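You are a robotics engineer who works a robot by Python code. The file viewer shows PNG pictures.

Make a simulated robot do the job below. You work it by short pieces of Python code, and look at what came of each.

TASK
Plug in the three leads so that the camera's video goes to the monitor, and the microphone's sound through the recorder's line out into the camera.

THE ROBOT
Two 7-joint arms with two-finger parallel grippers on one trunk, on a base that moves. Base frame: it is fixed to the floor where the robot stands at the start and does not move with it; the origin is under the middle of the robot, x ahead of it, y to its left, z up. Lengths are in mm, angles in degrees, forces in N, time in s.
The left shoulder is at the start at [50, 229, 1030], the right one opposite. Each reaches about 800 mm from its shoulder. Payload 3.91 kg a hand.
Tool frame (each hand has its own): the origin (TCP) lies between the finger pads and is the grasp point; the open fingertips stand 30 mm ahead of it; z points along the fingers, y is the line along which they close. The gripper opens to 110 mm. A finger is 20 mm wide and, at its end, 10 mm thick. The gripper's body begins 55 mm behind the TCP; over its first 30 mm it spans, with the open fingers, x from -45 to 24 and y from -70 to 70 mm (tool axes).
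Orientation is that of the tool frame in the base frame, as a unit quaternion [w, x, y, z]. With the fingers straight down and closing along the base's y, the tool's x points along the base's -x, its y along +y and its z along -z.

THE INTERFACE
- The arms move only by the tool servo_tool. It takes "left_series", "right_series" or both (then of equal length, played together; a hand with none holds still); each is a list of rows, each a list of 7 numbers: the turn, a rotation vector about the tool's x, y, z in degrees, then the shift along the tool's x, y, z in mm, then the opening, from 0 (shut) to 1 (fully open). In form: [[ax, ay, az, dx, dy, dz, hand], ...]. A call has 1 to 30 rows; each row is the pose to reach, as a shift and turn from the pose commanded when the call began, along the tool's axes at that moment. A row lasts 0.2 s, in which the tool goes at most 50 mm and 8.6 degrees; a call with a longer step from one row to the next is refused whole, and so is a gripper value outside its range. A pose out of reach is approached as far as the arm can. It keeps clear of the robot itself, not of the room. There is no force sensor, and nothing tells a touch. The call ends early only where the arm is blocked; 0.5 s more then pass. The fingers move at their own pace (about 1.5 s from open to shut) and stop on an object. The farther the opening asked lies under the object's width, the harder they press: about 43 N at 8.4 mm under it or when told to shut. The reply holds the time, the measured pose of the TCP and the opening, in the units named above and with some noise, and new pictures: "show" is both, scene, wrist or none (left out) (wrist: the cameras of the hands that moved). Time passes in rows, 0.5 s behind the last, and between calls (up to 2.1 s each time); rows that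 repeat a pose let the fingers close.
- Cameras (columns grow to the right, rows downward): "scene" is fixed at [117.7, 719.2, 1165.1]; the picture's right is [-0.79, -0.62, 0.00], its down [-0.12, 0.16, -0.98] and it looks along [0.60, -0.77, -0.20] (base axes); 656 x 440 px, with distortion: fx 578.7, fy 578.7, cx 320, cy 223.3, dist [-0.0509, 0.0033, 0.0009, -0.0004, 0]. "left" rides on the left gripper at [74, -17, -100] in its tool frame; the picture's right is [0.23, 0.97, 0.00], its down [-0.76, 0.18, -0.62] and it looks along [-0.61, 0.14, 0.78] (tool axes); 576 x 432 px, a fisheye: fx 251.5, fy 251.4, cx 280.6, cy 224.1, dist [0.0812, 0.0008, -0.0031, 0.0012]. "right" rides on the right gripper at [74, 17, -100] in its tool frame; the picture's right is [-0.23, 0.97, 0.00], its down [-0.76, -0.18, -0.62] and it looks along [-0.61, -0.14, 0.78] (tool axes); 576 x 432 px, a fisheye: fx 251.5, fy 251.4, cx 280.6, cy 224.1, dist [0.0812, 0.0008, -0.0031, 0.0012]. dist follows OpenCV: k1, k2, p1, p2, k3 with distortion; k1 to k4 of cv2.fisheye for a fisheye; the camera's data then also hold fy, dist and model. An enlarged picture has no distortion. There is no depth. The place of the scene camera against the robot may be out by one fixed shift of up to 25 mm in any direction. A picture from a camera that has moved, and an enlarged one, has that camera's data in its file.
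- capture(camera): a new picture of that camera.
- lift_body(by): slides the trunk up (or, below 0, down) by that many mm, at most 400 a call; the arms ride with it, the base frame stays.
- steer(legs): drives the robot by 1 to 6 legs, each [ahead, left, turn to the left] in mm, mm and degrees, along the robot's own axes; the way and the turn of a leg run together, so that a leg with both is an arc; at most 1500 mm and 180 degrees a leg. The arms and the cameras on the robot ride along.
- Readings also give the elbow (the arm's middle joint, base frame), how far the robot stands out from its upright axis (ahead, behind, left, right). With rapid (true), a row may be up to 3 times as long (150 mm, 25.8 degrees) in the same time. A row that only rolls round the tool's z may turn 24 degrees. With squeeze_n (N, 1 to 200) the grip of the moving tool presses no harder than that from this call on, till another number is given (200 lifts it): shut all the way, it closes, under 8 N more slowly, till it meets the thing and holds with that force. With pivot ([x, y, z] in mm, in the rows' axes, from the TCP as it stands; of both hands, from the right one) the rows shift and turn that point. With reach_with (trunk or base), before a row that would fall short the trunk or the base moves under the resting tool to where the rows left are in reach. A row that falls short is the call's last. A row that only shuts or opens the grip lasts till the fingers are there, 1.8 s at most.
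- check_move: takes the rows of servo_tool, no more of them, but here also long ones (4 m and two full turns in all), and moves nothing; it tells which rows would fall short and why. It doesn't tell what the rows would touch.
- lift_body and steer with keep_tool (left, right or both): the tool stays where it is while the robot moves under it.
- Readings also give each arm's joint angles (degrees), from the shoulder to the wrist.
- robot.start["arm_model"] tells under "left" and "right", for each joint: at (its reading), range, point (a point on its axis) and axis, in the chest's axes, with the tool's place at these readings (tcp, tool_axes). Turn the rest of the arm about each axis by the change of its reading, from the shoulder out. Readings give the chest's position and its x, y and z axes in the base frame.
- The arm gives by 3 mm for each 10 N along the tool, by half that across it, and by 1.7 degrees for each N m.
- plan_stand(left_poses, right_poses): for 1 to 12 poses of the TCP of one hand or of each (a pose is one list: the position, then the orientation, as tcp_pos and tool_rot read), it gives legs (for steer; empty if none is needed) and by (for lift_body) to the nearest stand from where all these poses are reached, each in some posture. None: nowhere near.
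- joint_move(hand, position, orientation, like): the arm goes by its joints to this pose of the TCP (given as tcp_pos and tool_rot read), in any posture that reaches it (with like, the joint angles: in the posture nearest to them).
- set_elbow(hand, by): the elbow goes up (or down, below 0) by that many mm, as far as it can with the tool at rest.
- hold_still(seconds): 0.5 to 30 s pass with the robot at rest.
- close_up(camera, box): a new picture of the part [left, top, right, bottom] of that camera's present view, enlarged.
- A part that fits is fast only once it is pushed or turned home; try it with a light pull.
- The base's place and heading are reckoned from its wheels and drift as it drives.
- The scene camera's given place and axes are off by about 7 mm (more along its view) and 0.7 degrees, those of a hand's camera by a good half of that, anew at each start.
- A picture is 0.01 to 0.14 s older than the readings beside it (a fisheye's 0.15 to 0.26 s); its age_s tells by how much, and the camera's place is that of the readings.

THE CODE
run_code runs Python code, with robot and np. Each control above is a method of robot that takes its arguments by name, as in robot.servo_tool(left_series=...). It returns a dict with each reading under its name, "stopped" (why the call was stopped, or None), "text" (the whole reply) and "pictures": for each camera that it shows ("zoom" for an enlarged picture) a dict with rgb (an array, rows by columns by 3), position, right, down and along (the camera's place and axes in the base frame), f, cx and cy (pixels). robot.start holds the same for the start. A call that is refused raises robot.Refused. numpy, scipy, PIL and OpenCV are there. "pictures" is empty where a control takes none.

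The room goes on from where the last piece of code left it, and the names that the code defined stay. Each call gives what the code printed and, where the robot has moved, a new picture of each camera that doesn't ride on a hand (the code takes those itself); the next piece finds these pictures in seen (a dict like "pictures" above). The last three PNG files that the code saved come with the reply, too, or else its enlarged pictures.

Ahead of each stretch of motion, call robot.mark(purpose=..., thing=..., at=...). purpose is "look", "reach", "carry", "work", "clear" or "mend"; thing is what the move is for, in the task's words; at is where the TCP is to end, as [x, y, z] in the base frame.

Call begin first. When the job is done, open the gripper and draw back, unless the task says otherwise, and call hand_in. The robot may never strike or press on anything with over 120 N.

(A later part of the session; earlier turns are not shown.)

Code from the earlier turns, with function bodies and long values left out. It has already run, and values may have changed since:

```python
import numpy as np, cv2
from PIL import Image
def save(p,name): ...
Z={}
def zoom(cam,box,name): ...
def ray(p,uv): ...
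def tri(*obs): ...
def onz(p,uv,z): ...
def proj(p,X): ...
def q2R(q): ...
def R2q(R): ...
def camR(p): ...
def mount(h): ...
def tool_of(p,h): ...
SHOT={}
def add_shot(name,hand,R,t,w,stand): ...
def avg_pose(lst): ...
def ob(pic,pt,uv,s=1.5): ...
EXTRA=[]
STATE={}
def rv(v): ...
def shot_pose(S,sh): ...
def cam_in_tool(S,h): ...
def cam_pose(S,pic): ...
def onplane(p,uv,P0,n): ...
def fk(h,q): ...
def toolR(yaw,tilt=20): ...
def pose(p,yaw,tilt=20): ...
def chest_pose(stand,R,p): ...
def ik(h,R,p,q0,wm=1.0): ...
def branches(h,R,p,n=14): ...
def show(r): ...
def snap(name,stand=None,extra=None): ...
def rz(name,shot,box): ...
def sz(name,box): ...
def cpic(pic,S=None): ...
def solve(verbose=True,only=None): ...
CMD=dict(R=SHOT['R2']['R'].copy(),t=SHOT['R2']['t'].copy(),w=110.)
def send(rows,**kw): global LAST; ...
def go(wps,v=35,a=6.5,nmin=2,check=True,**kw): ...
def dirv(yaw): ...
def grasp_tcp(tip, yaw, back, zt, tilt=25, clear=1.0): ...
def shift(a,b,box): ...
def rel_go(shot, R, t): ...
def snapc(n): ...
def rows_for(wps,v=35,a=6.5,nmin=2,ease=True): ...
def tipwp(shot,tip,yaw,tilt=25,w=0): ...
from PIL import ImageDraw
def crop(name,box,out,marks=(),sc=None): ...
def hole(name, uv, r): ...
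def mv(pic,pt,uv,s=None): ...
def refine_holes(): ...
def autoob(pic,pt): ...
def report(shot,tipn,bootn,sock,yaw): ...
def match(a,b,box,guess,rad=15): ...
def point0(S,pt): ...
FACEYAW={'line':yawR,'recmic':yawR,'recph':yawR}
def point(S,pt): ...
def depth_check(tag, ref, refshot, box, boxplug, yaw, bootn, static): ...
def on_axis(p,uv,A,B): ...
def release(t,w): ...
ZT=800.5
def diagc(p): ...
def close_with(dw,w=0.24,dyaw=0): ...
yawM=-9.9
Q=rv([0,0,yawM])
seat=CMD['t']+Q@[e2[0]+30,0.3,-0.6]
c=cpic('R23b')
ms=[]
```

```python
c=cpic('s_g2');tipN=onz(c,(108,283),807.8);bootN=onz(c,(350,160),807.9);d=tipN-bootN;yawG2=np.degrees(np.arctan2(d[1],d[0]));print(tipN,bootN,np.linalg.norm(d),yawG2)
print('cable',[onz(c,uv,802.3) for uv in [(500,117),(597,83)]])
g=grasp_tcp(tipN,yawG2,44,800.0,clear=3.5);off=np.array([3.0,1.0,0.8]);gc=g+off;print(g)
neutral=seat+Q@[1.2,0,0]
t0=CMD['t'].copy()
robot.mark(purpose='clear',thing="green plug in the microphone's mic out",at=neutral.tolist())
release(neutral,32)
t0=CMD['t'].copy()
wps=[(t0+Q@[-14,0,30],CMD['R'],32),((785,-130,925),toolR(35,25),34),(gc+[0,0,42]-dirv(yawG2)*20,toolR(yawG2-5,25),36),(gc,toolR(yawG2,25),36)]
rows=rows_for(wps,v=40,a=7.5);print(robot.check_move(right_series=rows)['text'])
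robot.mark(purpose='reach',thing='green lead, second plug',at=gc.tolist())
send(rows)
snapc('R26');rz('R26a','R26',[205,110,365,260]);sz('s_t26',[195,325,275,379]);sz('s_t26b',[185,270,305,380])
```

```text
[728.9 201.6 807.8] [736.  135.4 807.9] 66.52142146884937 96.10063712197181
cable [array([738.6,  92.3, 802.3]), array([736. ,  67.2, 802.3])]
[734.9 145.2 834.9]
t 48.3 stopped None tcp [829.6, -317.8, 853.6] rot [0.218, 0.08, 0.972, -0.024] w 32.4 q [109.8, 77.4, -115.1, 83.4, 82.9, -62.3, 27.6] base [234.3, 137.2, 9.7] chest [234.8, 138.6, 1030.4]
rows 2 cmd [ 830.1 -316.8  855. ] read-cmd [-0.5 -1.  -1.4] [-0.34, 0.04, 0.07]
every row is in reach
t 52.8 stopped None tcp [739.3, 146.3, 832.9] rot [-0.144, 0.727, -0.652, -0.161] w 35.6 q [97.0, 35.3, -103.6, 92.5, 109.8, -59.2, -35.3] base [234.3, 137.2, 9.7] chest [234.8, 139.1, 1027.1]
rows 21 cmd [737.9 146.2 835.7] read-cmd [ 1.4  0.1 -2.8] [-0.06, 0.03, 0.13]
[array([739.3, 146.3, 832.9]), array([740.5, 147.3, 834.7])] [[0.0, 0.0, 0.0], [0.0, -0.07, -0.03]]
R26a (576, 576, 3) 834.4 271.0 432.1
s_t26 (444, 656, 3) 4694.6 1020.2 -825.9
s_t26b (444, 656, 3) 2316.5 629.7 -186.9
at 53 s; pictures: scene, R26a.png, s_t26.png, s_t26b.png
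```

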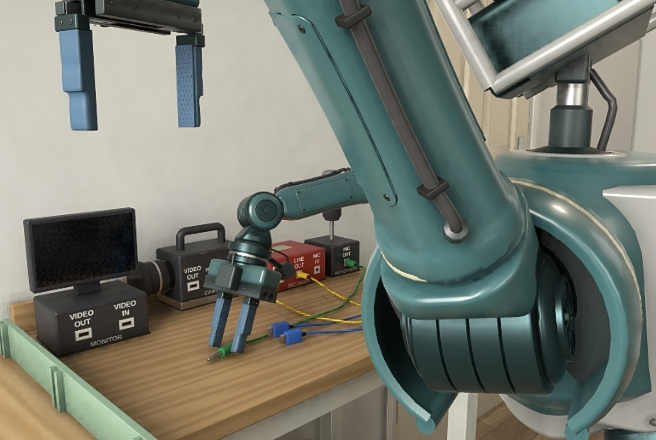

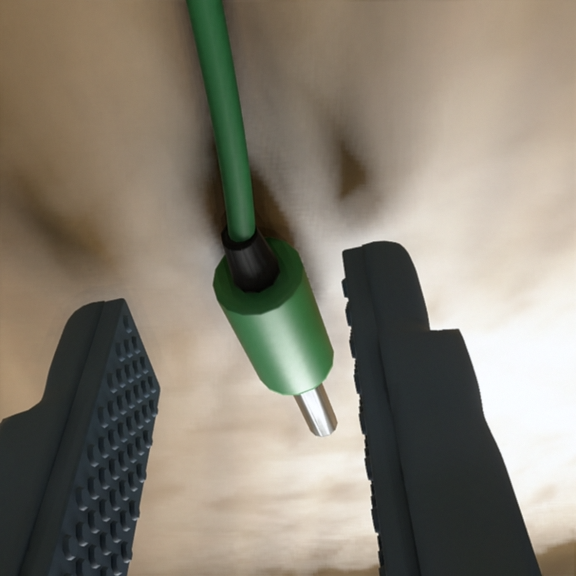

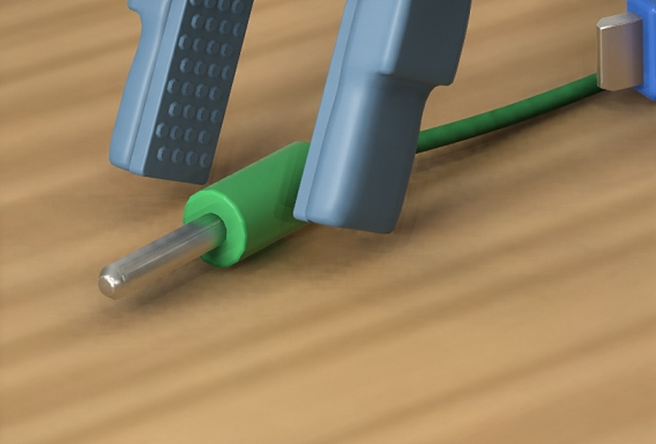

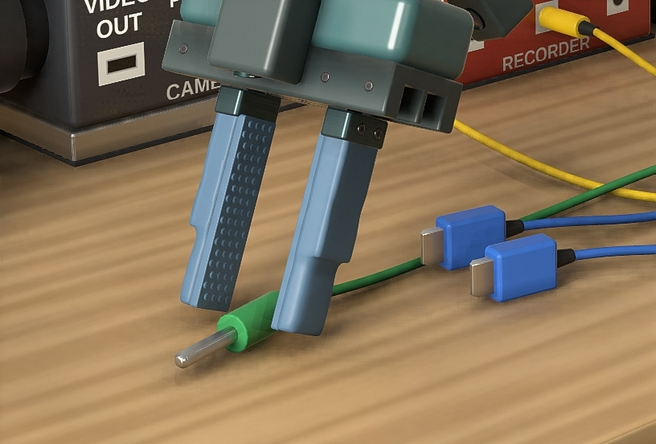

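```python
STATE['P_g2tip']=tipN.copy();STATE['P_g2boot']=bootN.copy()
ob('s_g2','g2tip',(108,283),2);ob('s_g2','g2boot',(350,160),2)
for pt,uv,s in [('g2tip',(325,428),4),('g2boot',(240,238),3),(('F','R26',1,-1),(123,297),2),(('F','R26',-1,-1),(161,389),3),(('F','R26',1,1),(342.5,250),2)]: ob('R26a',pt,uv,s)
ob('s_t26',('F','R26',-1,-1),(143,176),2);ob('s_t26',('F','R26',1,-1),(206.5,185),2);ob('s_t26',('F','R26',-1,1),(292,219),2)
ob('s_t26b',('F','R26',-1,1,'s'),(361.5,129),1);ob('s_t26b',('F','R26',1,1,'s'),(377.5,132),1)
EXTRA.append(lambda S:[(S['P_g2tip'][2]-S['P_gtipN'][2])/.5,(S['P_g2boot'][2]-S['P_gbootN'][2])/.5,(np.linalg.norm(S['P_g2tip']-S['P_g2boot'])-67.5)/.5])
SHOT['R26']['sig']=[2,2,2,.3,.3,.3]
solve(only=['shot_R26','P_g2'])
R,t=shot_pose(STATE,'R26');print('tip in tool',R.T@(STATE['P_g2tip']-t),'boot',R.T@(STATE['P_g2boot']-t),'true-cmd',t-CMD['t'])
d=STATE['P_g2tip']-STATE['P_g2boot'];yawG2=np.degrees(np.arctan2(d[1],d[0]));yt=np.degrees(np.arctan2(-R[0,1],R[1,1]))
ztG=(STATE['P_g2tip'][2]+STATE['P_g2boot'][2])/2-7.5
g=grasp_tcp(STATE['P_g2tip'],yawG2,44.5,ztG,clear=2.0);print(yawG2,yt,ztG,g-t)
```

```text
shot_R26 [0.1, -0.63, 0.14, 0.03, 0.05, -0.1] +- [0.97, 0.92, 0.69, 0.26, 0.24, 0.28]
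P_g2tip [728.14, 202.01, 808.06] +- [1.12, 0.99, 0.89]
P_g2boot [736.38, 135.05, 807.86] +- [0.98, 0.98, 0.79]
rms 0.43501148582136434 cost 49.95195718760031
tip in tool [-40.5   5.8  47.5] boot [20.7  4.8 19.2] true-cmd [ 2.1 -0.  -1.8]
97.00916726421491 96.11877203852377 800.4579922109899 [-4.9 -0.9 -0.1]
at 53 s; pictures: none, as the robot has not moved
```

```python
close_with((g-t)*[.95,1,1],0.26,0.8)
snapc('R27');rz('R27b','R27',[235,150,315,245]);sz('s_t27',[195,325,275,379])
```

```text
t 53.8 stopped None tcp [734.8, 145.2, 837.0] rot [-0.143, 0.729, -0.649, -0.162] w 13.4 q [97.2, 35.9, -104.1, 93.9, 109.6, -58.7, -35.2] base [234.3, 137.2, 9.7] chest [233.8, 138.5, 1031.1]
rows 3 cmd [733.3 145.3 835.6] read-cmd [ 1.5 -0.1  1.4] [-0.05, 0.1, -0.23]
[array([734.8, 145.2, 837. ]), array([734.6, 146. , 835.1])] [[0.0, 0.0, 0.0], [-0.04, -0.09, 0.04]]
R27b (576, 576, 3) 1484.2 322.4 451.2
s_t27 (444, 656, 3) 4694.6 1020.2 -825.9
at 54 s; pictures: scene, R27.png, R27b.png, s_t27.png
```

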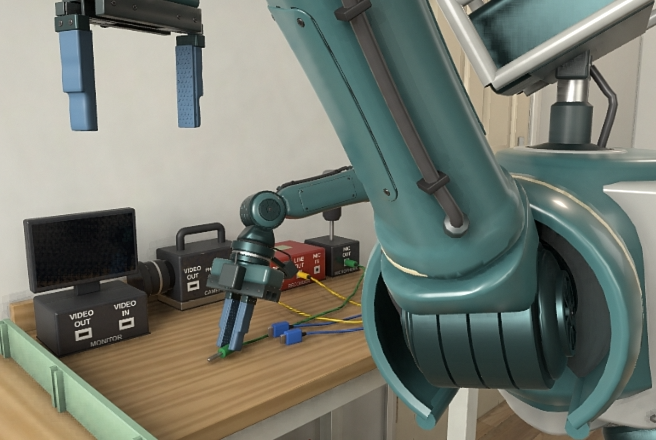

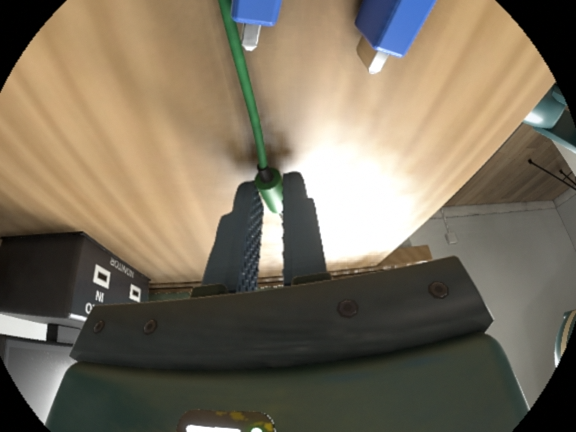

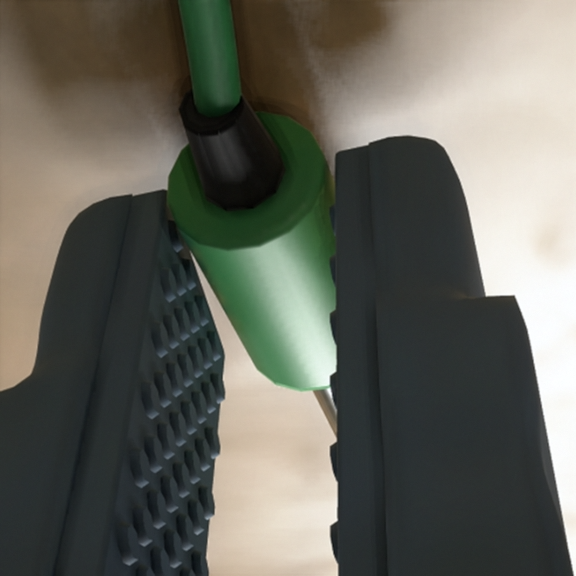

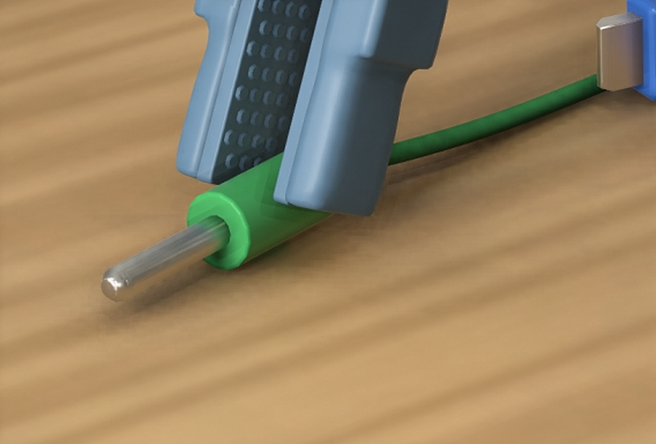

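```python
ob('s_t27',('T','R27','tG2'),(111,287.5),2);ob('R27b',('T','R27','bG2'),(211,110),4);ob('s_t27',('F','R27',-1,1),(272,201),2)
SHOT['R27']['sig']=[2,2,2,.3,.3,.3]
STATE['P_tG2']=np.array([-40,0,49.]);STATE['P_bG2']=np.array([21,0,21.])
EXTRA.append(lambda S:[S['P_tG2'][1]/.5,S['P_bG2'][1]/.3,(S['P_tG2'][1]-S['P_bG2'][1])/.3,(np.linalg.norm(S['P_tG2']-S['P_bG2'])-67.5)/.4])
EXTRA.append(lambda S:(point(S,('T','R27','tG2'))-S['P_g2tip'])/[2,.7,.4])
EXTRA.append(lambda S:(point(S,('T','R27','bG2'))-S['P_g2boot'])/[2,.7,.4])
solve(only=['shot_R27','G2','recm'])
tipT=STATE['P_tG2'].copy();tipT[1]=0;ax=STATE['P_tG2']-STATE['P_bG2'];tilt=np.degrees(np.arctan2(ax[2],-ax[0]));print(tilt)
yawR=-7.1;S=STATE['P_recmic'];n=dirv(yawR)
end=tipwp('R6',S-n*9+[0,0,1.5],yawR,tilt)
t0=CMD['t'].copy()
wps=[(t0+[14,-6,48],toolR(86,25),0),((800,40,930),toolR(40,25),0),((800,-110,930),toolR(5,25),0),(end[0]-n*8+[0,10,45],toolR(-6,25),0),(end[0]-n*5+[0,0,8],end[1],0),end]
rows=rows_for(wps,v=40,a=7.5);print(robot.check_move(right_series=rows)['text'],end[0])
robot.mark(purpose='carry',thing="green lead's other plug to the recorder's mic in",at=end[0].tolist())
send(rows)
snapc('R28');rz('R28a','R28',[150,110,440,290]);rz('R28b','R28',[235,150,315,255]);sz('s_t28',[285,235,365,300])
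```

```text
shot_R27 [-0.03, -0.41, -0.37, 0.03, 0.02, 0.07] +- [0.94, 0.88, 0.71, 0.3, 0.3, 0.29]
P_recmic [869.34, -229.17, 828.17] +- [0.61, 0.56, 0.61]
P_tG2 [-40.16, 0.06, 49.55] +- [0.58, 0.28, 0.64]
P_bG2 [20.79, -0.02, 20.73] +- [0.4, 0.21, 0.7]
rms 0.4356935623425844 cost 50.93527628017428
25.307836991532803
every row is in reach [ 804.1 -220.6  856.2]
t 57.9 stopped None tcp [804.9, -221.9, 856.3] rot [0.22, 0.056, 0.974, -0.018] w 13.4 q [118.4, 75.0, -123.9, 100.3, 77.7, -63.9, 44.6] base [234.3, 137.2, 9.7] chest [233.7, 138.3, 1029.2]
rows 19 cmd [ 804.1 -220.6  856.2] read-cmd [ 0.8 -1.3  0.1] [-0.28, -0.02, 0.11]
[array([ 804.9, -221.9,  856.3]), array([ 804.7, -221.1,  857. ])] [[0.0, 0.0, 0.0], [-0.08, 0.11, 0.01]]
R28a (576, 576, 3) 428.8 253.5 339.3
R28b (576, 576, 3) 1344.4 319.1 408.7
s_t28 (444, 656, 3) 3948.1 293.8 -80.0
at 58 s; pictures: scene, R28a.png, R28b.png, s_t28.png
```

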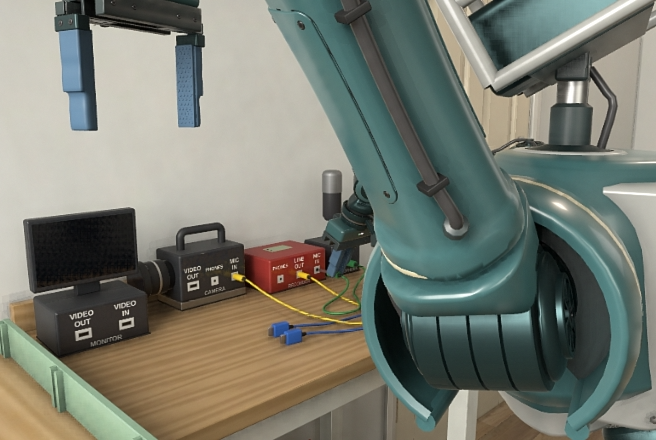

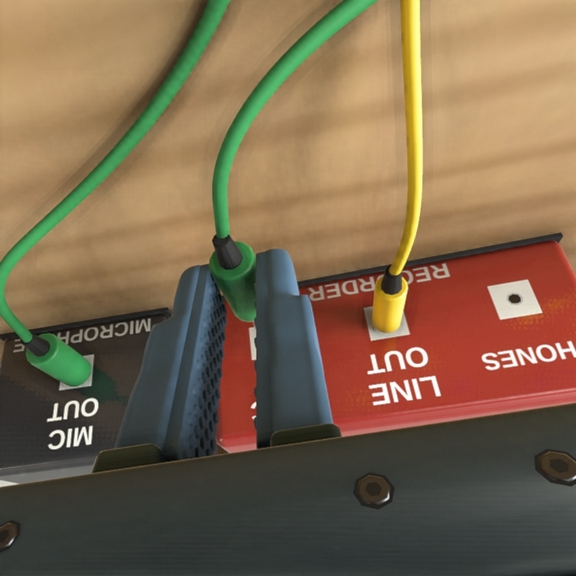

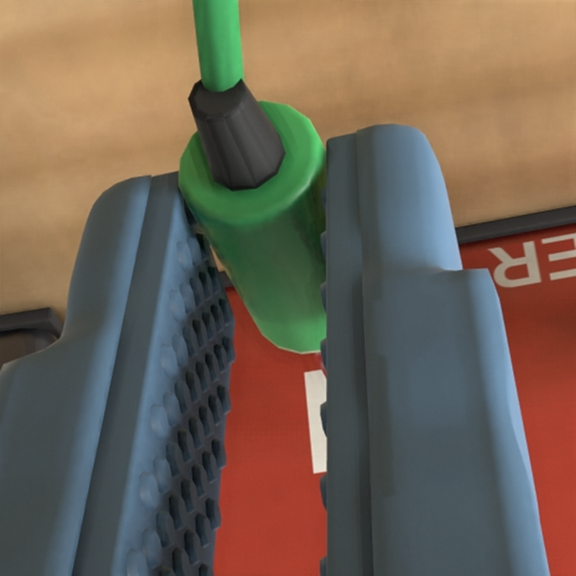

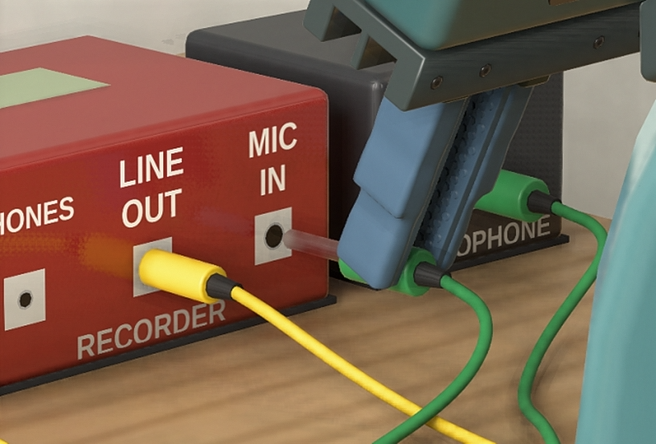

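```python
R,t=shot_pose(STATE,'R28');c=cpic('s_t28');m=[proj(c,t+R@STATE['P_tG2']),proj(c,t+R@STATE['P_bG2']),proj(c,STATE['P_recmic'])];print(m)
crop('s_t28',(245,200,365,290),'c1.png',m);crop('s_t28',(380,235,470,305),'c2.png',m);crop('R28b',(280,340,350,490),'c3.png')
autoob('R28a','recph');autoob('s_t28','recmic');autoob('s_t28','recph')
```

```text
[array([290.5, 237.3]), array([446.8, 279.1]), array([273.5, 236.1])]
R28a recph pred [518.5 301.5] found [514.2 298.4]
s_t28 recmic pred [273.5 236.1] found [273.7 235.8]
s_t28 recph pred [ 25.2 299.6] found [ 24.9 299.4]
at 58 s; pictures: c1.png, c2.png, c3.png
```

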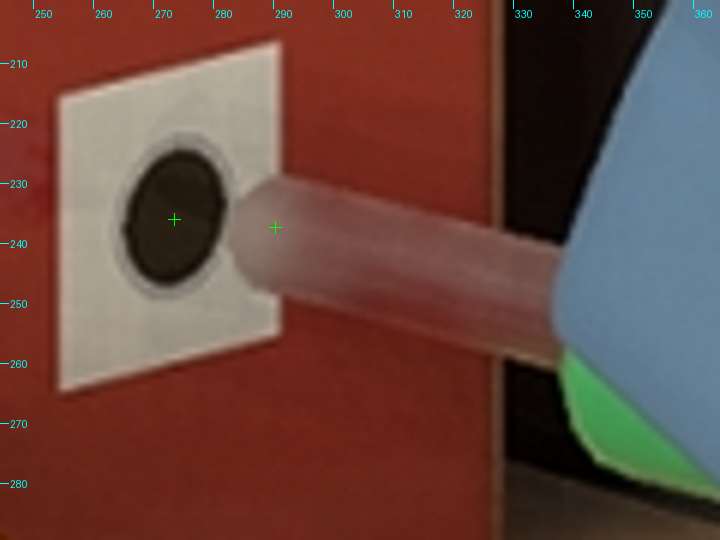

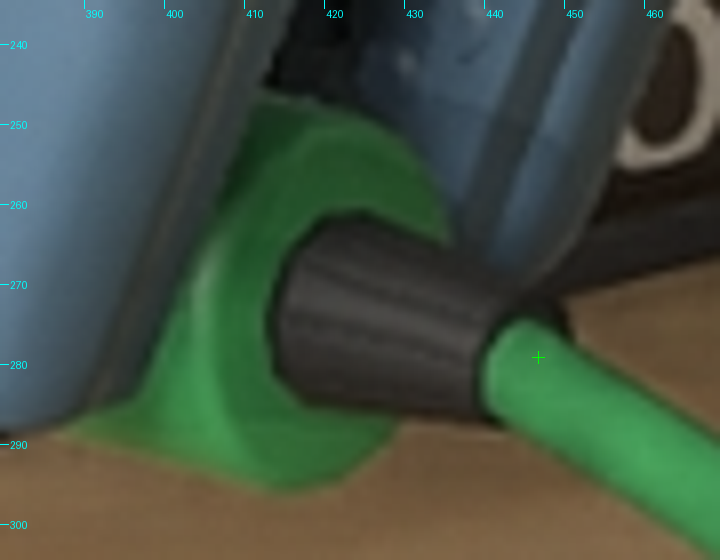

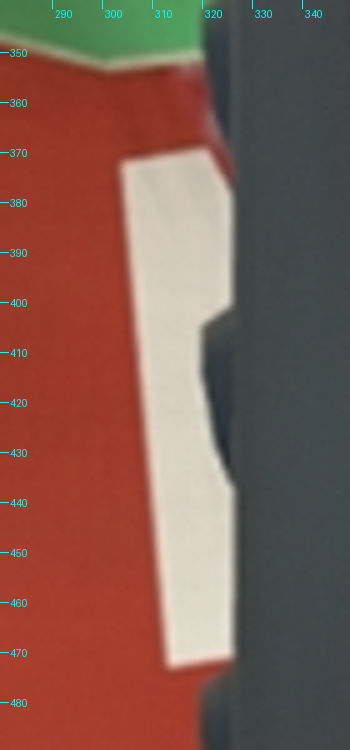

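```python
FACEYAW['recmic']=yawR
ob('s_t28',('T','R28','tG2'),(286.5,237),1);ob('s_t28',('T','R28','bG2'),(445,279.3),1);ob('R28b',('T','R28','bG2'),(219,89),4)
ob('R28b',('C',None,'recmic',-8,-8.1),(303.7,372),2);ob('R28b',('C',None,'recmic',-8,8.1),(313,473.3),2)
ob('s_t28',('T','R28','rs1'),(437,82),1);ob('s_t28',('T','R28','rs2'),(486,70),1)
SHOT['R28']['sig']=[2,2,2,.3,.3,.3]
solve(only=['shot_R28','G2'])
e=report('R28','tG2','bG2','recmic',yawR)
assert 5<e[0]<13 and abs(e[1])<4 and abs(e[2])<4
Q=rv([0,0,yawR]);t0=CMD['t'].copy()
robot.mark(purpose='work',thing="green plug into the recorder's mic in",at=(t0+Q@(e+[30,0,0])).tolist())
go([(t0+Q@(e*[.5,1,1]),CMD['R'],0),(t0+Q@(e+[4,0,0]),CMD['R'],0)],v=3,nmin=4)
depth_check('R29','s_t28','R28',[285,235,365,300],(403,247,450,297),yawR,'bG2',(110,140,200,230))
rz('R29a','R29',[150,110,440,290]);autoob('R29a','recph')
crop('s_R29',(245,200,365,290),'c1.png')
```

```text
shot_R28 [0.23, 0.73, 0.84, 0.11, -0.29, 0.03] +- [0.61, 0.56, 0.43, 0.17, 0.14, 0.2]
P_tG2 [-39.91, 0.19, 50.05] +- [0.38, 0.27, 0.55]
P_bG2 [21.14, 0.01, 21.11] +- [0.31, 0.19, 0.58]
rms 0.45152773213205954 cost 56.8003119444964
socket-tip (along,left,up) [6.68, -0.4, -1.24] axis yaw -6.53 pitch 0.35
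t 59.2 stopped None tcp [812.4, -224.3, 855.8] rot [0.22, 0.057, 0.974, -0.018] w 13.4 q [117.3, 73.5, -123.7, 97.9, 78.5, -62.9, 43.8] base [234.3, 137.2, 9.7] chest [233.6, 138.4, 1029.2]
rows 6 cmd [ 814.7 -222.3  854.9] read-cmd [-2.3 -2.   0.9] [-0.26, -0.02, -0.01]
[array([ 812.4, -224.3,  855.8]), array([ 814.4, -221.4,  854.7])] [[0.0, 0.0, 0.0], [-0.01, 0.17, 0.01]]
s_R29 (444, 656, 3) 3948.1 293.8 -80.0
plug shift px [-20.7  -0.1] 0.98 -> along,up [8.62, -1.7] read [7.9, -1.8, -0.9] device (array([ 0., -0.]), np.float32(0.9987933))
R29a (576, 576, 3) 428.8 253.5 339.3
R29a recph pred [528.1 292.9] found [526.5 293.8]
at 59 s; pictures: scene, s_R29.png, R29a.png, c1.png
```

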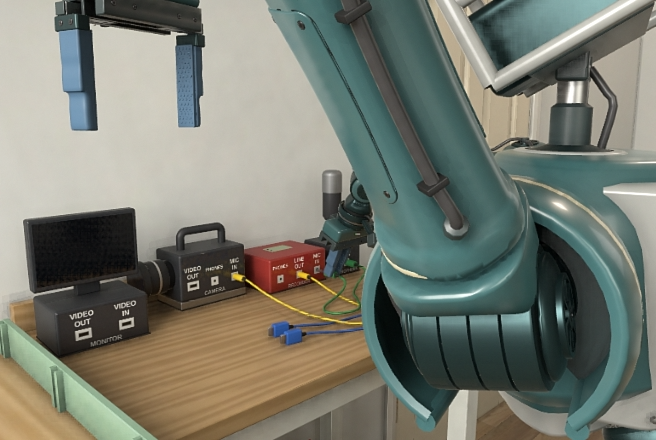

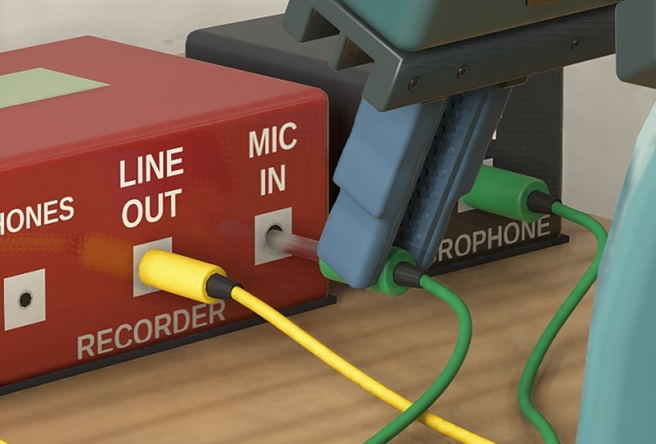

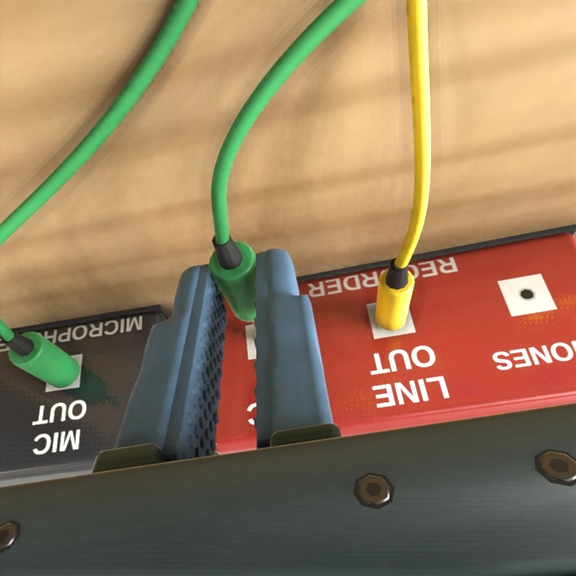

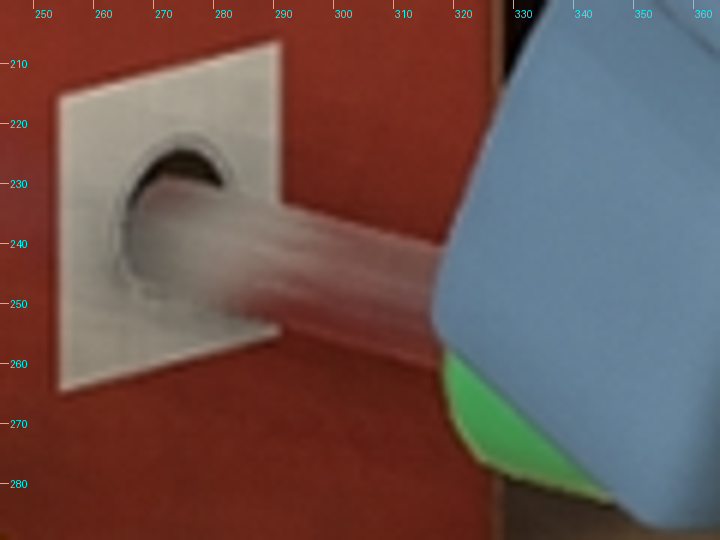

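```python
t1=CMD['t'].copy()
go([(t1+Q@[-0.5,0,1.1],CMD['R'],0),(t1+Q@[3,0,1.1],CMD['R'],0)],v=2,nmin=3)
depth_check('R30','s_t28','R28',[285,235,365,300],(403,247,450,297),yawR,'bG2',(110,140,200,230))
crop('s_R30',(245,200,365,290),'c1.png')
```

```text
t 60.5 stopped None tcp [817.5, -223.8, 855.7] rot [0.22, 0.056, 0.974, -0.019] w 13.4 q [117.1, 72.9, -123.5, 97.0, 78.9, -62.8, 43.4] base [234.3, 137.2, 9.7] chest [233.7, 138.3, 1029.2]
rows 5 cmd [ 817.7 -222.7  856. ] read-cmd [-0.2 -1.1 -0.3] [-0.39, -0.01, 0.08]
[array([ 817.5, -223.8,  855.7]), array([ 818. , -223.6,  856.2])] [[0.0, 0.0, 0.0], [-0.05, 0.27, -0.13]]
s_R30 (444, 656, 3) 3948.1 293.8 -80.0
plug shift px [-28.6  -5.2] 0.94 -> along,up [11.96, -0.76] read [12.9, -0.7, -1.0] device (array([-0., -0.]), np.float32(0.99793345))
at 61 s; pictures: scene, R30.png, s_R30.png, c1.png
```

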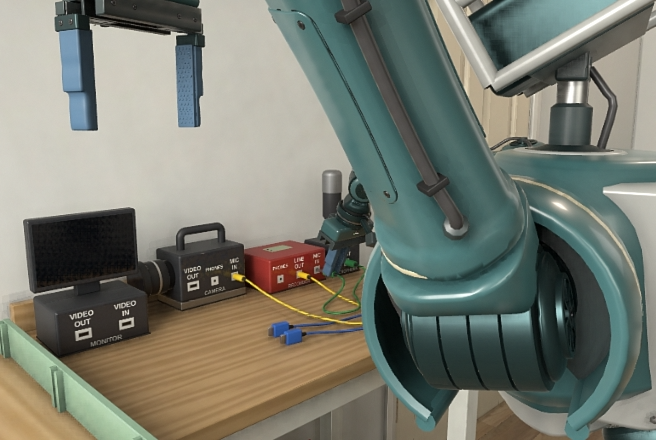

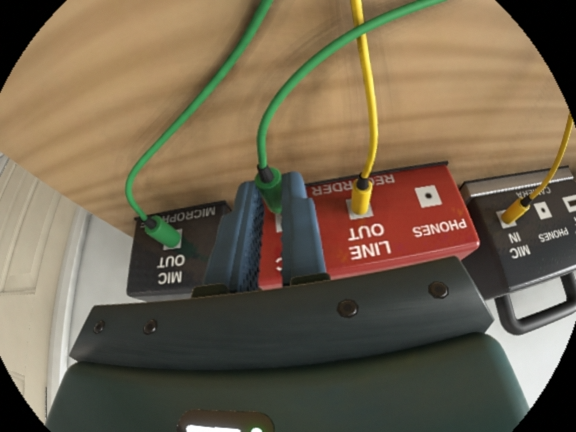

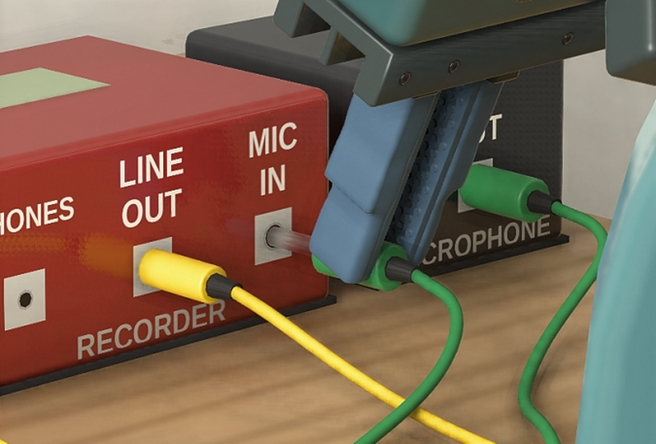

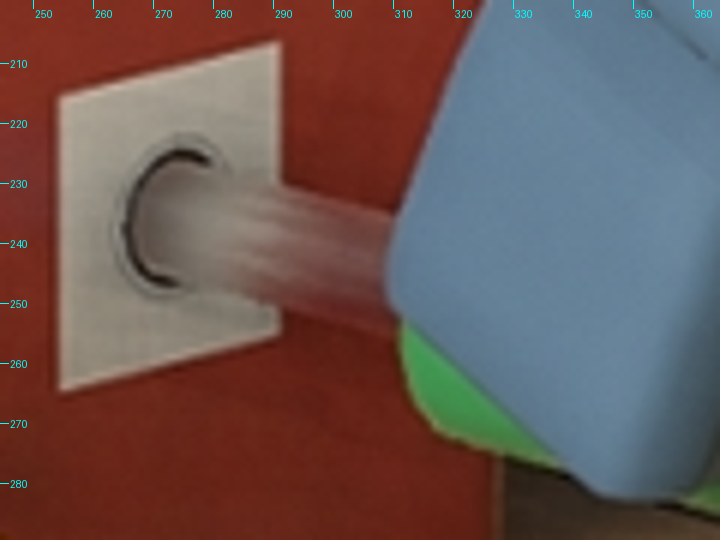

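```python
seat=CMD['t']+Q@[23.8,0,0]
go([(seat+Q@[5.5,0,0],CMD['R'],0)],v=6,nmin=4)
depth_check('R31','s_t28','R28',[285,235,365,300],(403,247,450,297),yawR,'bG2',(110,140,200,230))
rz('R31b','R31',[235,150,315,245]);crop('R31b',(220,320,350,430),'c1.png')
```

```text
t 62.1 stopped None tcp [841.8, -226.7, 855.3] rot [0.213, 0.061, 0.975, -0.018] w 13.3 q [114.3, 68.4, -122.2, 89.5, 82.7, -61.3, 40.2] base [234.3, 137.2, 9.7] chest [233.0, 138.8, 1029.9]
rows 7 cmd [ 846.7 -226.3  856. ] read-cmd [-4.9 -0.4 -0.7] [-0.11, 0.78, -0.46]
[array([ 841.8, -226.7,  855.3]), array([ 841.6, -225.7,  856.1])] [[0.0, 0.0, 0.0], [0.08, 0.02, 0.17]]
s_R31 (444, 656, 3) 3948.1 293.8 -80.0
plug shift px [-86.1 -22.1] 0.58 -> along,up [35.97, -0.3] read [37.4, -0.6, -1.4] device (array([-0., -0.]), np.float32(0.99358976))
R31b (576, 576, 3) 1484.2 322.4 451.2
at 62 s; pictures: scene, s_R31.png, R31b.png, c1.png
```

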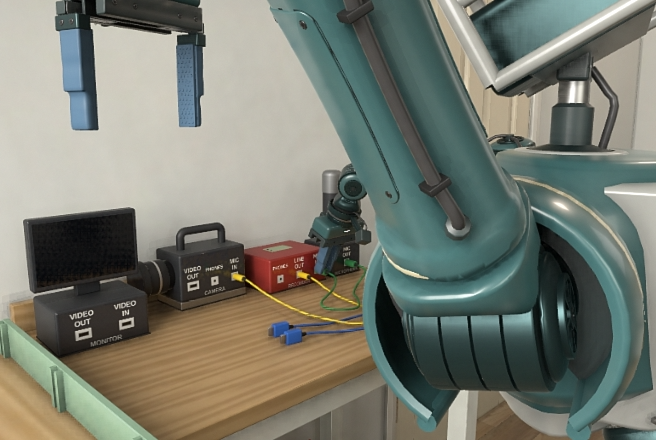

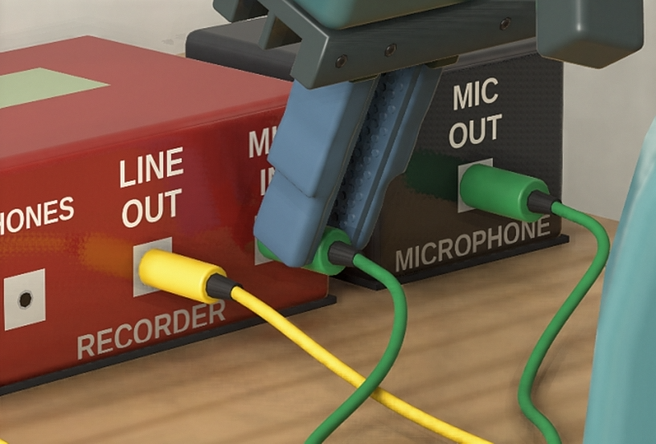

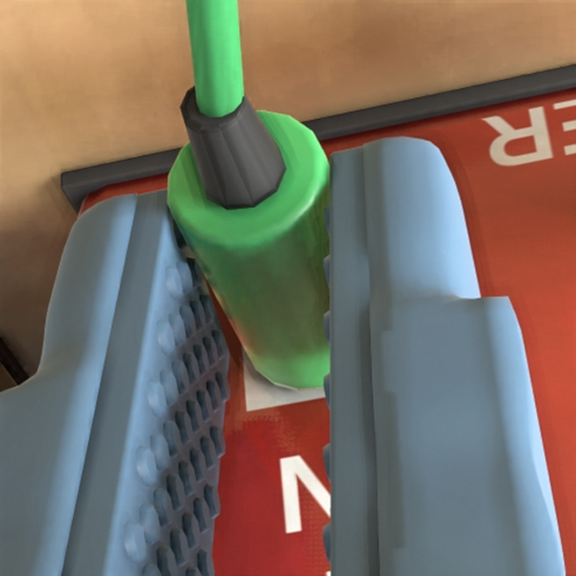

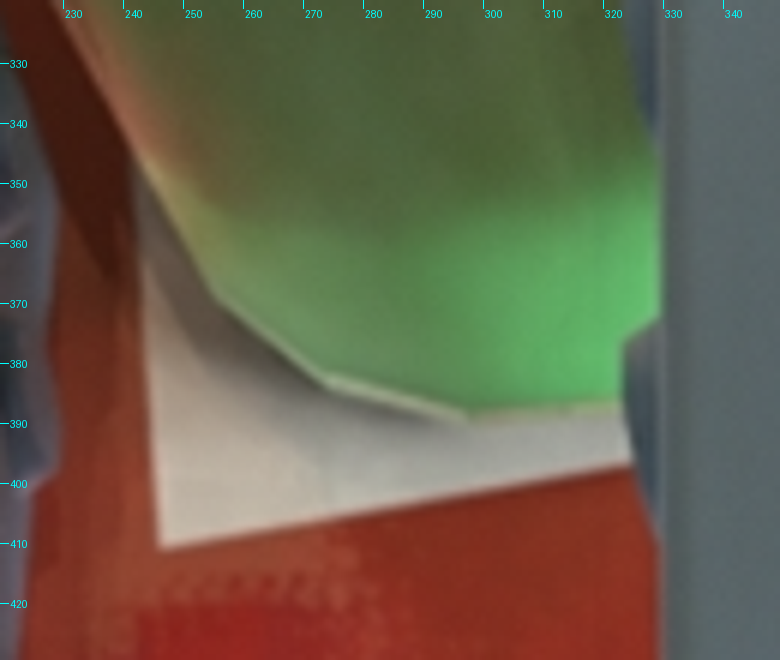

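```python
go([(seat+Q@[8,0,0],CMD['R'],0)],v=4,nmin=3)
depth_check('R32','s_R31','R31',[285,235,365,300],(318,226,364,275),yawR,'bG2',(110,140,200,230))
rz('R32b','R32',[235,150,315,245]);print('face in hand view',match('R31b','R32b',(235,392,322,540),(0,0),10),'plug',match('R31b','R32b',(175,90,300,240),(0,0),10))
```

```text
t 62.9 stopped None tcp [841.4, -226.4, 856.3] rot [0.211, 0.059, 0.975, -0.017] w 13.3 q [114.1, 68.1, -122.0, 88.8, 83.3, -61.4, 39.4] base [234.3, 137.2, 9.7] chest [233.0, 138.9, 1029.9]
rows 3 cmd [ 849.2 -226.6  856. ] read-cmd [-7.8  0.2  0.3] [-0.03, 1.0, -0.21]
[array([ 841.4, -226.4,  856.3]), array([ 842.6, -225.6,  855.9])] [[0.0, 0.0, 0.0], [-0.0, 0.1, 0.02]]
s_R32 (444, 656, 3) 3948.1 293.8 -80.0
plug shift px [-2.  -0.9] 0.99 -> along,up [0.87, 0.12] read [-0.3, -0.2, 0.6] device (array([-0.3, -0.8]), np.float32(0.9681715))
R32b (576, 576, 3) 1484.2 322.4 451.2
face in hand view (array([-4. , -1.1]), np.float32(0.9971219)) plug (array([-0.2, -0.9]), np.float32(0.97128505))
at 63 s; pictures: scene, R32.png, s_R32.png, R32b.png
```

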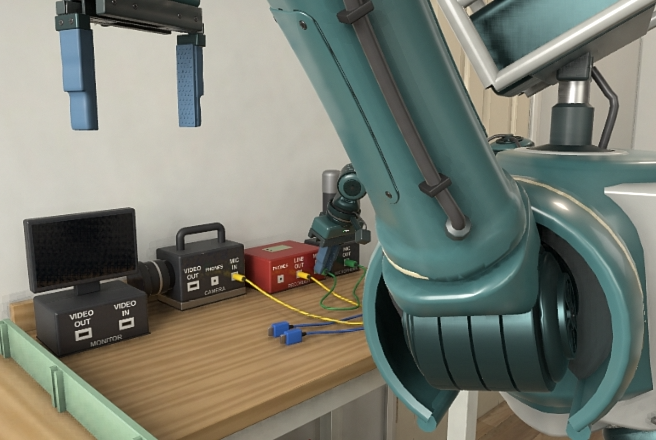

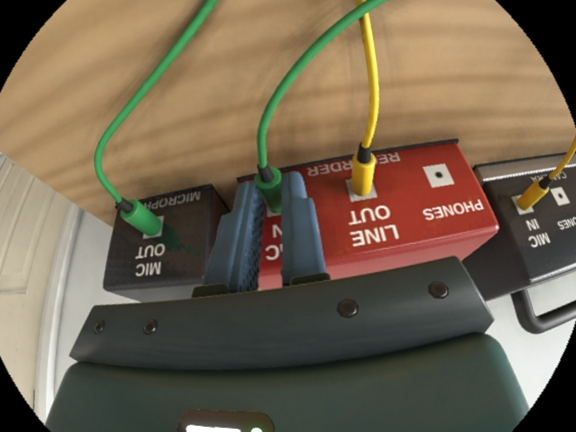

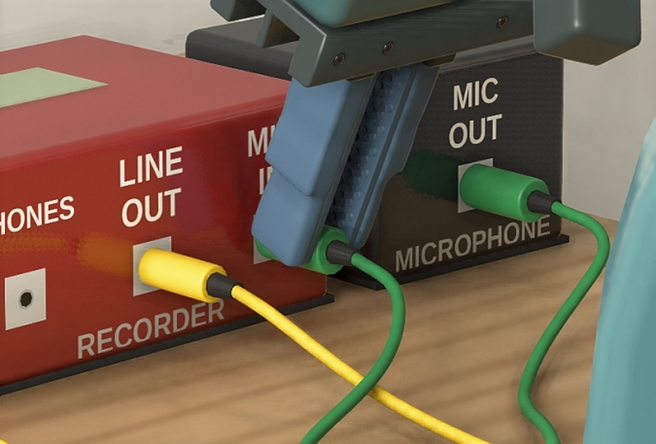

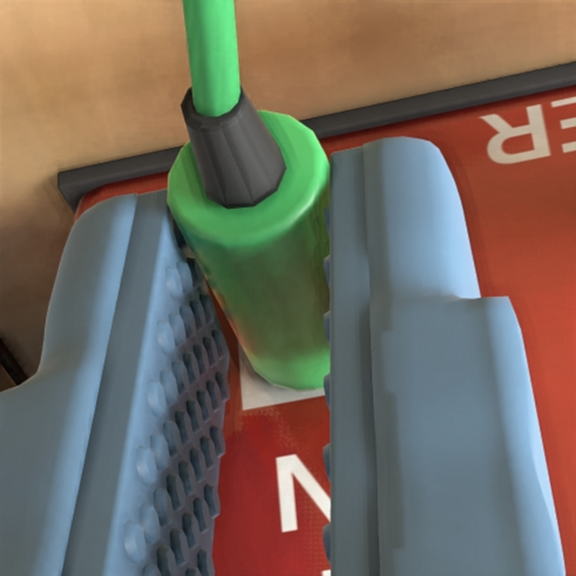

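```python
go([(seat+Q@[-0.6,0,0],CMD['R'],0)],v=5,nmin=3)
depth_check('R33','s_R32','R32',[285,235,365,300],(316,225,362,274),yawR,'bG2',(110,140,200,230))
rz('R33b','R33',[235,150,315,245]);print('face in hand view',match('R32b','R33b',(235,392,322,540),(0,0),10))
sz('s_b3',[245,305,325,359]);sz('s_all3',[230,255,380,360])
```

```text
t 63.8 stopped None tcp [843.0, -226.5, 855.1] rot [0.22, 0.059, 0.974, -0.017] w 13.3 q [114.2, 68.9, -122.0, 90.2, 81.7, -60.9, 40.7] base [234.5, 137.2, 9.7] chest [235.8, 137.7, 1029.8]
rows 4 cmd [ 840.7 -225.6  856. ] read-cmd [ 2.3 -0.9 -0.9] [-0.09, -0.03, -0.2]
[array([ 843. , -226.5,  855.1]), array([ 842.4, -226.5,  855.7])] [[0.0, 0.0, 0.0], [0.06, 0.11, -0.2]]
s_R33 (444, 656, 3) 3948.1 293.8 -80.0
plug shift px [-0.3  2. ] 0.98 -> along,up [0.14, -0.68] read [1.1, -0.4, -1.0] device (array([-0. , -0.1]), np.float32(0.99713224))
R33b (576, 576, 3) 1484.2 322.4 451.2
face in hand view (array([-0.1,  2.8]), np.float32(0.9962348))
s_b3 (444, 656, 3) 4730.0 614.7 -668.6
s_all3 (444, 656, 3) 2434.8 391.4 -133.5
at 64 s; pictures: scene, R33b.png, s_b3.png, s_all3.png
```

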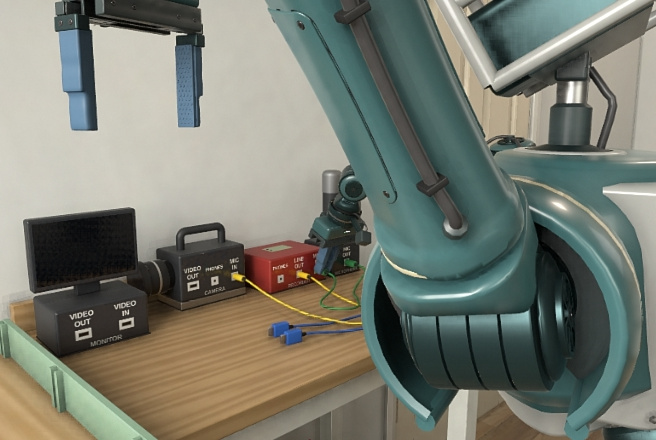

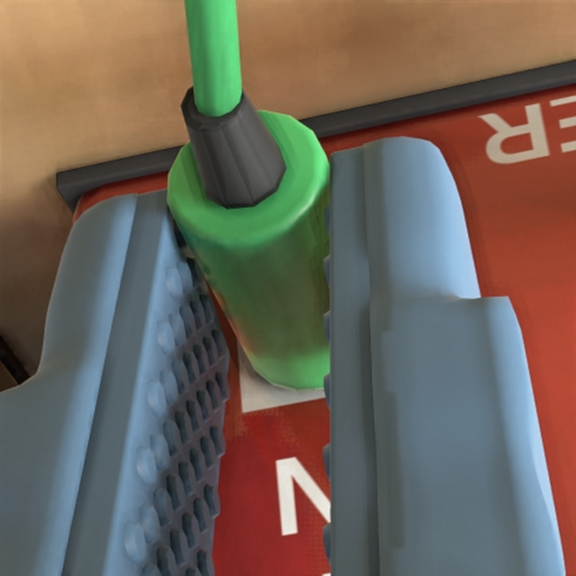

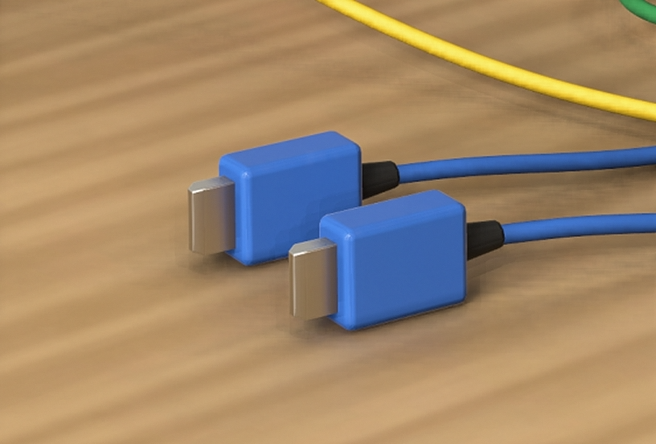

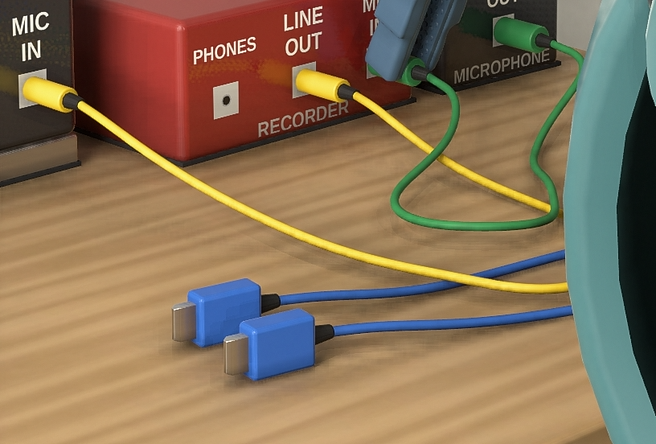

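```python
c=cpic('s_b3')
def boxpts(p,dims,flat=False):
    # p: x,y of the shoulder's centre, yaw ; dims: length, thickness, width, blade length, blade thickness, blade width
    L,T,W,bl,bt,bw=dims;Qb=rv([0,0,p[2]]);hy,hz,by,bz=(W/2,T/2,bw/2,bt/2) if flat else (T/2,W/2,bt/2,bw/2);o=np.array([p[0],p[1],ZT+hz])
    body=[o+Qb@[x,y,z] for x in(0,-L) for y in(-hy,hy) for z in(-hz,hz)];blade=[o+Qb@[x,y,z] for x in(0,bl) for y in(-by,by) for z in(-bz,bz)]
    return body,blade
def drawboxes(pic,boxes,box,out,sc=3):
    x0,y0,x1,y1=box;im=Image.fromarray(Z[pic]['rgb'][y0:y1,x0:x1]).resize(((x1-x0)*sc,(y1-y0)*sc),Image.BICUBIC);d=ImageDraw.Draw(im);c=cpic(pic)
    for b in boxes:
        P=[(proj(c,x)-[x0-.5,y0-.5])*sc for x in b]
        for i in range(8):
            for k in(1,2,4):
                if not i&k: d.line([*P[i],*P[i|k]],fill='red')
    im.save(out)
ZT=800.4
a,b=onz(c,(346,333),ZT),onz(c,(467,301),ZT);print(a,b,np.linalg.norm(a-b),np.degrees(np.arctan2(*(a-b)[[1,0]])))
print(STATE['P_bbootN'],STATE['P_bbootF'])
dims=[28,12,22,11,4.5,14]
pN=[*(STATE['P_bbootN'][:2]+38*dirv(74)[:2]),74];pF=[*(STATE['P_bbootF'][:2]+38*dirv(74)[:2]),74]
drawboxes('s_b3',[*boxpts(pN,dims),*boxpts(pF,dims)],(170,110,520,350),'c1.png')
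drawboxes('l1',[*boxpts(pN,dims),*boxpts(pF,dims)],(70,165,190,285),'c2.png',6)
drawboxes('R27',[*boxpts(pN,dims),*boxpts(pF,dims)],(215,0,455,90),'c3.png',4)
```

```text
[685.3  76.8 800.4] [677.3  50.1 800.4] 27.91929881250497 73.41154540923891
[676.6  39.7 811.5] [714.4  27.8 811.5]
at 64 s; pictures: c1.png, c2.png, c3.png
```

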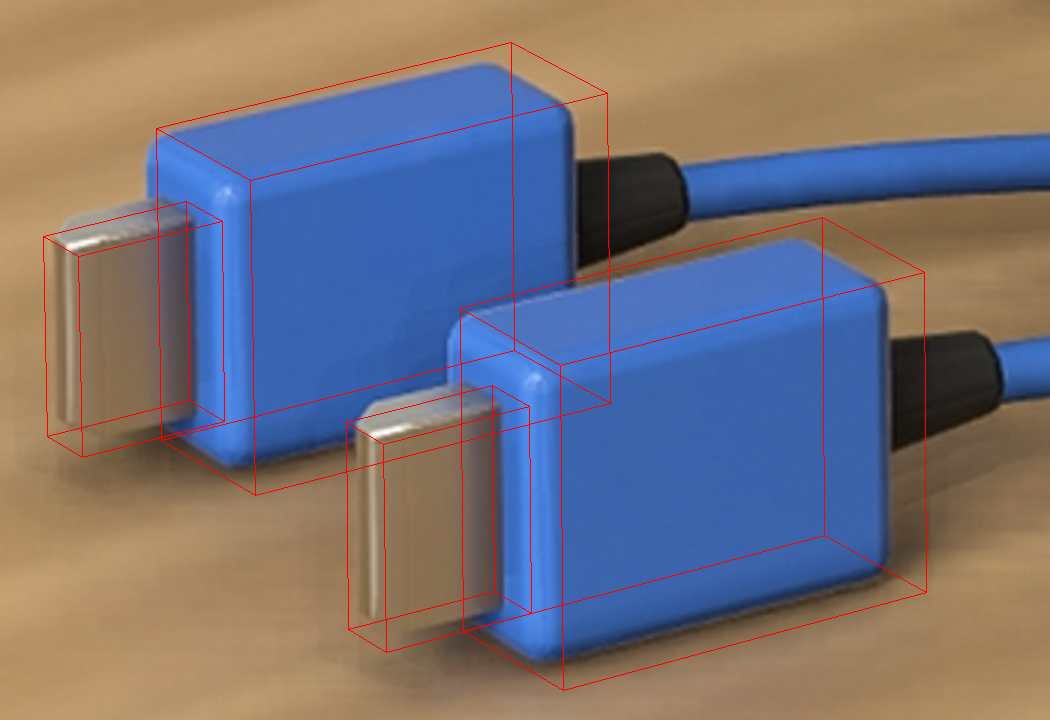

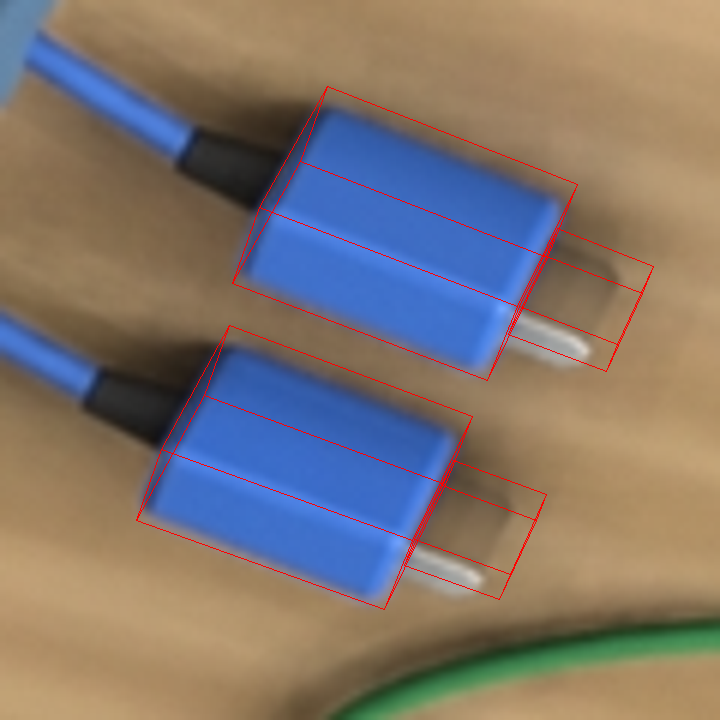

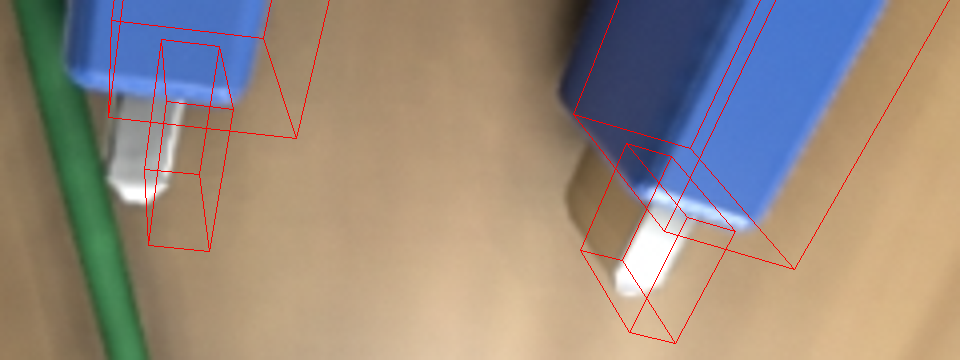

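```python
yawB=73.0
mid=(STATE['P_bbootN']+STATE['P_bbootF'])/2+24*dirv(yawB);RB=toolR(yawB,25)
def corner_tcp(p,h,R): return np.array([p[0],p[1],ZT+h])-R@[10,0,30]
hov=corner_tcp(mid,30,RB);print(hov)
robot.mark(purpose='clear',thing="green plug in the recorder's mic in",at=seat.tolist())
release(seat+Q@[1.2,0,0],31)
t0=CMD['t'].copy()
wps=[(t0+Q@[-14,0,30],CMD['R'],31),((765,-80,920),toolR(35,25),14),(hov+[4,-10,18],toolR(yawB-4,25),0),(hov,RB,0)]
rows=rows_for(wps,v=40,a=7.5);print(robot.check_move(right_series=rows)['text'])
robot.mark(purpose='reach',thing='blue lead, gap between its two plugs',at=hov.tolist())
send(rows)
snapc('R34');rz('R34a','R34',[185,85,365,235]);sz('s_t34',[245,295,335,356]);sz('s_t34b',[235,255,355,350])
R,t=shot_pose(STATE,'R34');dims=[28,11,21,9,4.5,14]
drawboxes('R34a',[*boxpts(pN,dims),*boxpts(pF,dims)],(0,0,576,576),'c2.png',2)
```

```text
[701.5  53.3 861.8]
t 64.5 stopped None tcp [842.1, -225.2, 854.9] rot [0.22, 0.056, 0.974, -0.016] w 31.4 q [114.2, 68.9, -121.9, 90.4, 81.8, -60.8, 40.5] base [234.3, 137.2, 9.7] chest [235.4, 137.9, 1029.8]
rows 2 cmd [ 842.5 -225.8  856. ] read-cmd [-0.4  0.6 -1.1] [-0.06, -0.03, 0.16]
every row is in reach
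t 68.5 stopped None tcp [698.9, 52.8, 861.0] rot [0.174, -0.581, 0.785, 0.129] w 0.0 q [110.2, 55.4, -113.3, 115.9, 100.5, -54.5, -6.9] base [234.3, 137.2, 9.7] chest [234.0, 138.7, 1027.5]
rows 17 cmd [701.5  53.3 861.8] read-cmd [-2.6 -0.5 -0.8] [0.02, 0.02, 0.02]
[array([698.9,  52.8, 861. ]), array([699.7,  54.7, 862. ])] [[0.0, 0.0, 0.0], [-0.05, -0.04, -0.05]]
R34a (576, 576, 3) 715.0 307.1 495.3
s_t34 (444, 656, 3) 4184.6 545.4 -518.6
s_t34b (444, 656, 3) 2692.3 444.4 -147.6
at 69 s; pictures: scene, s_t34.png, s_t34b.png, c2.png
```

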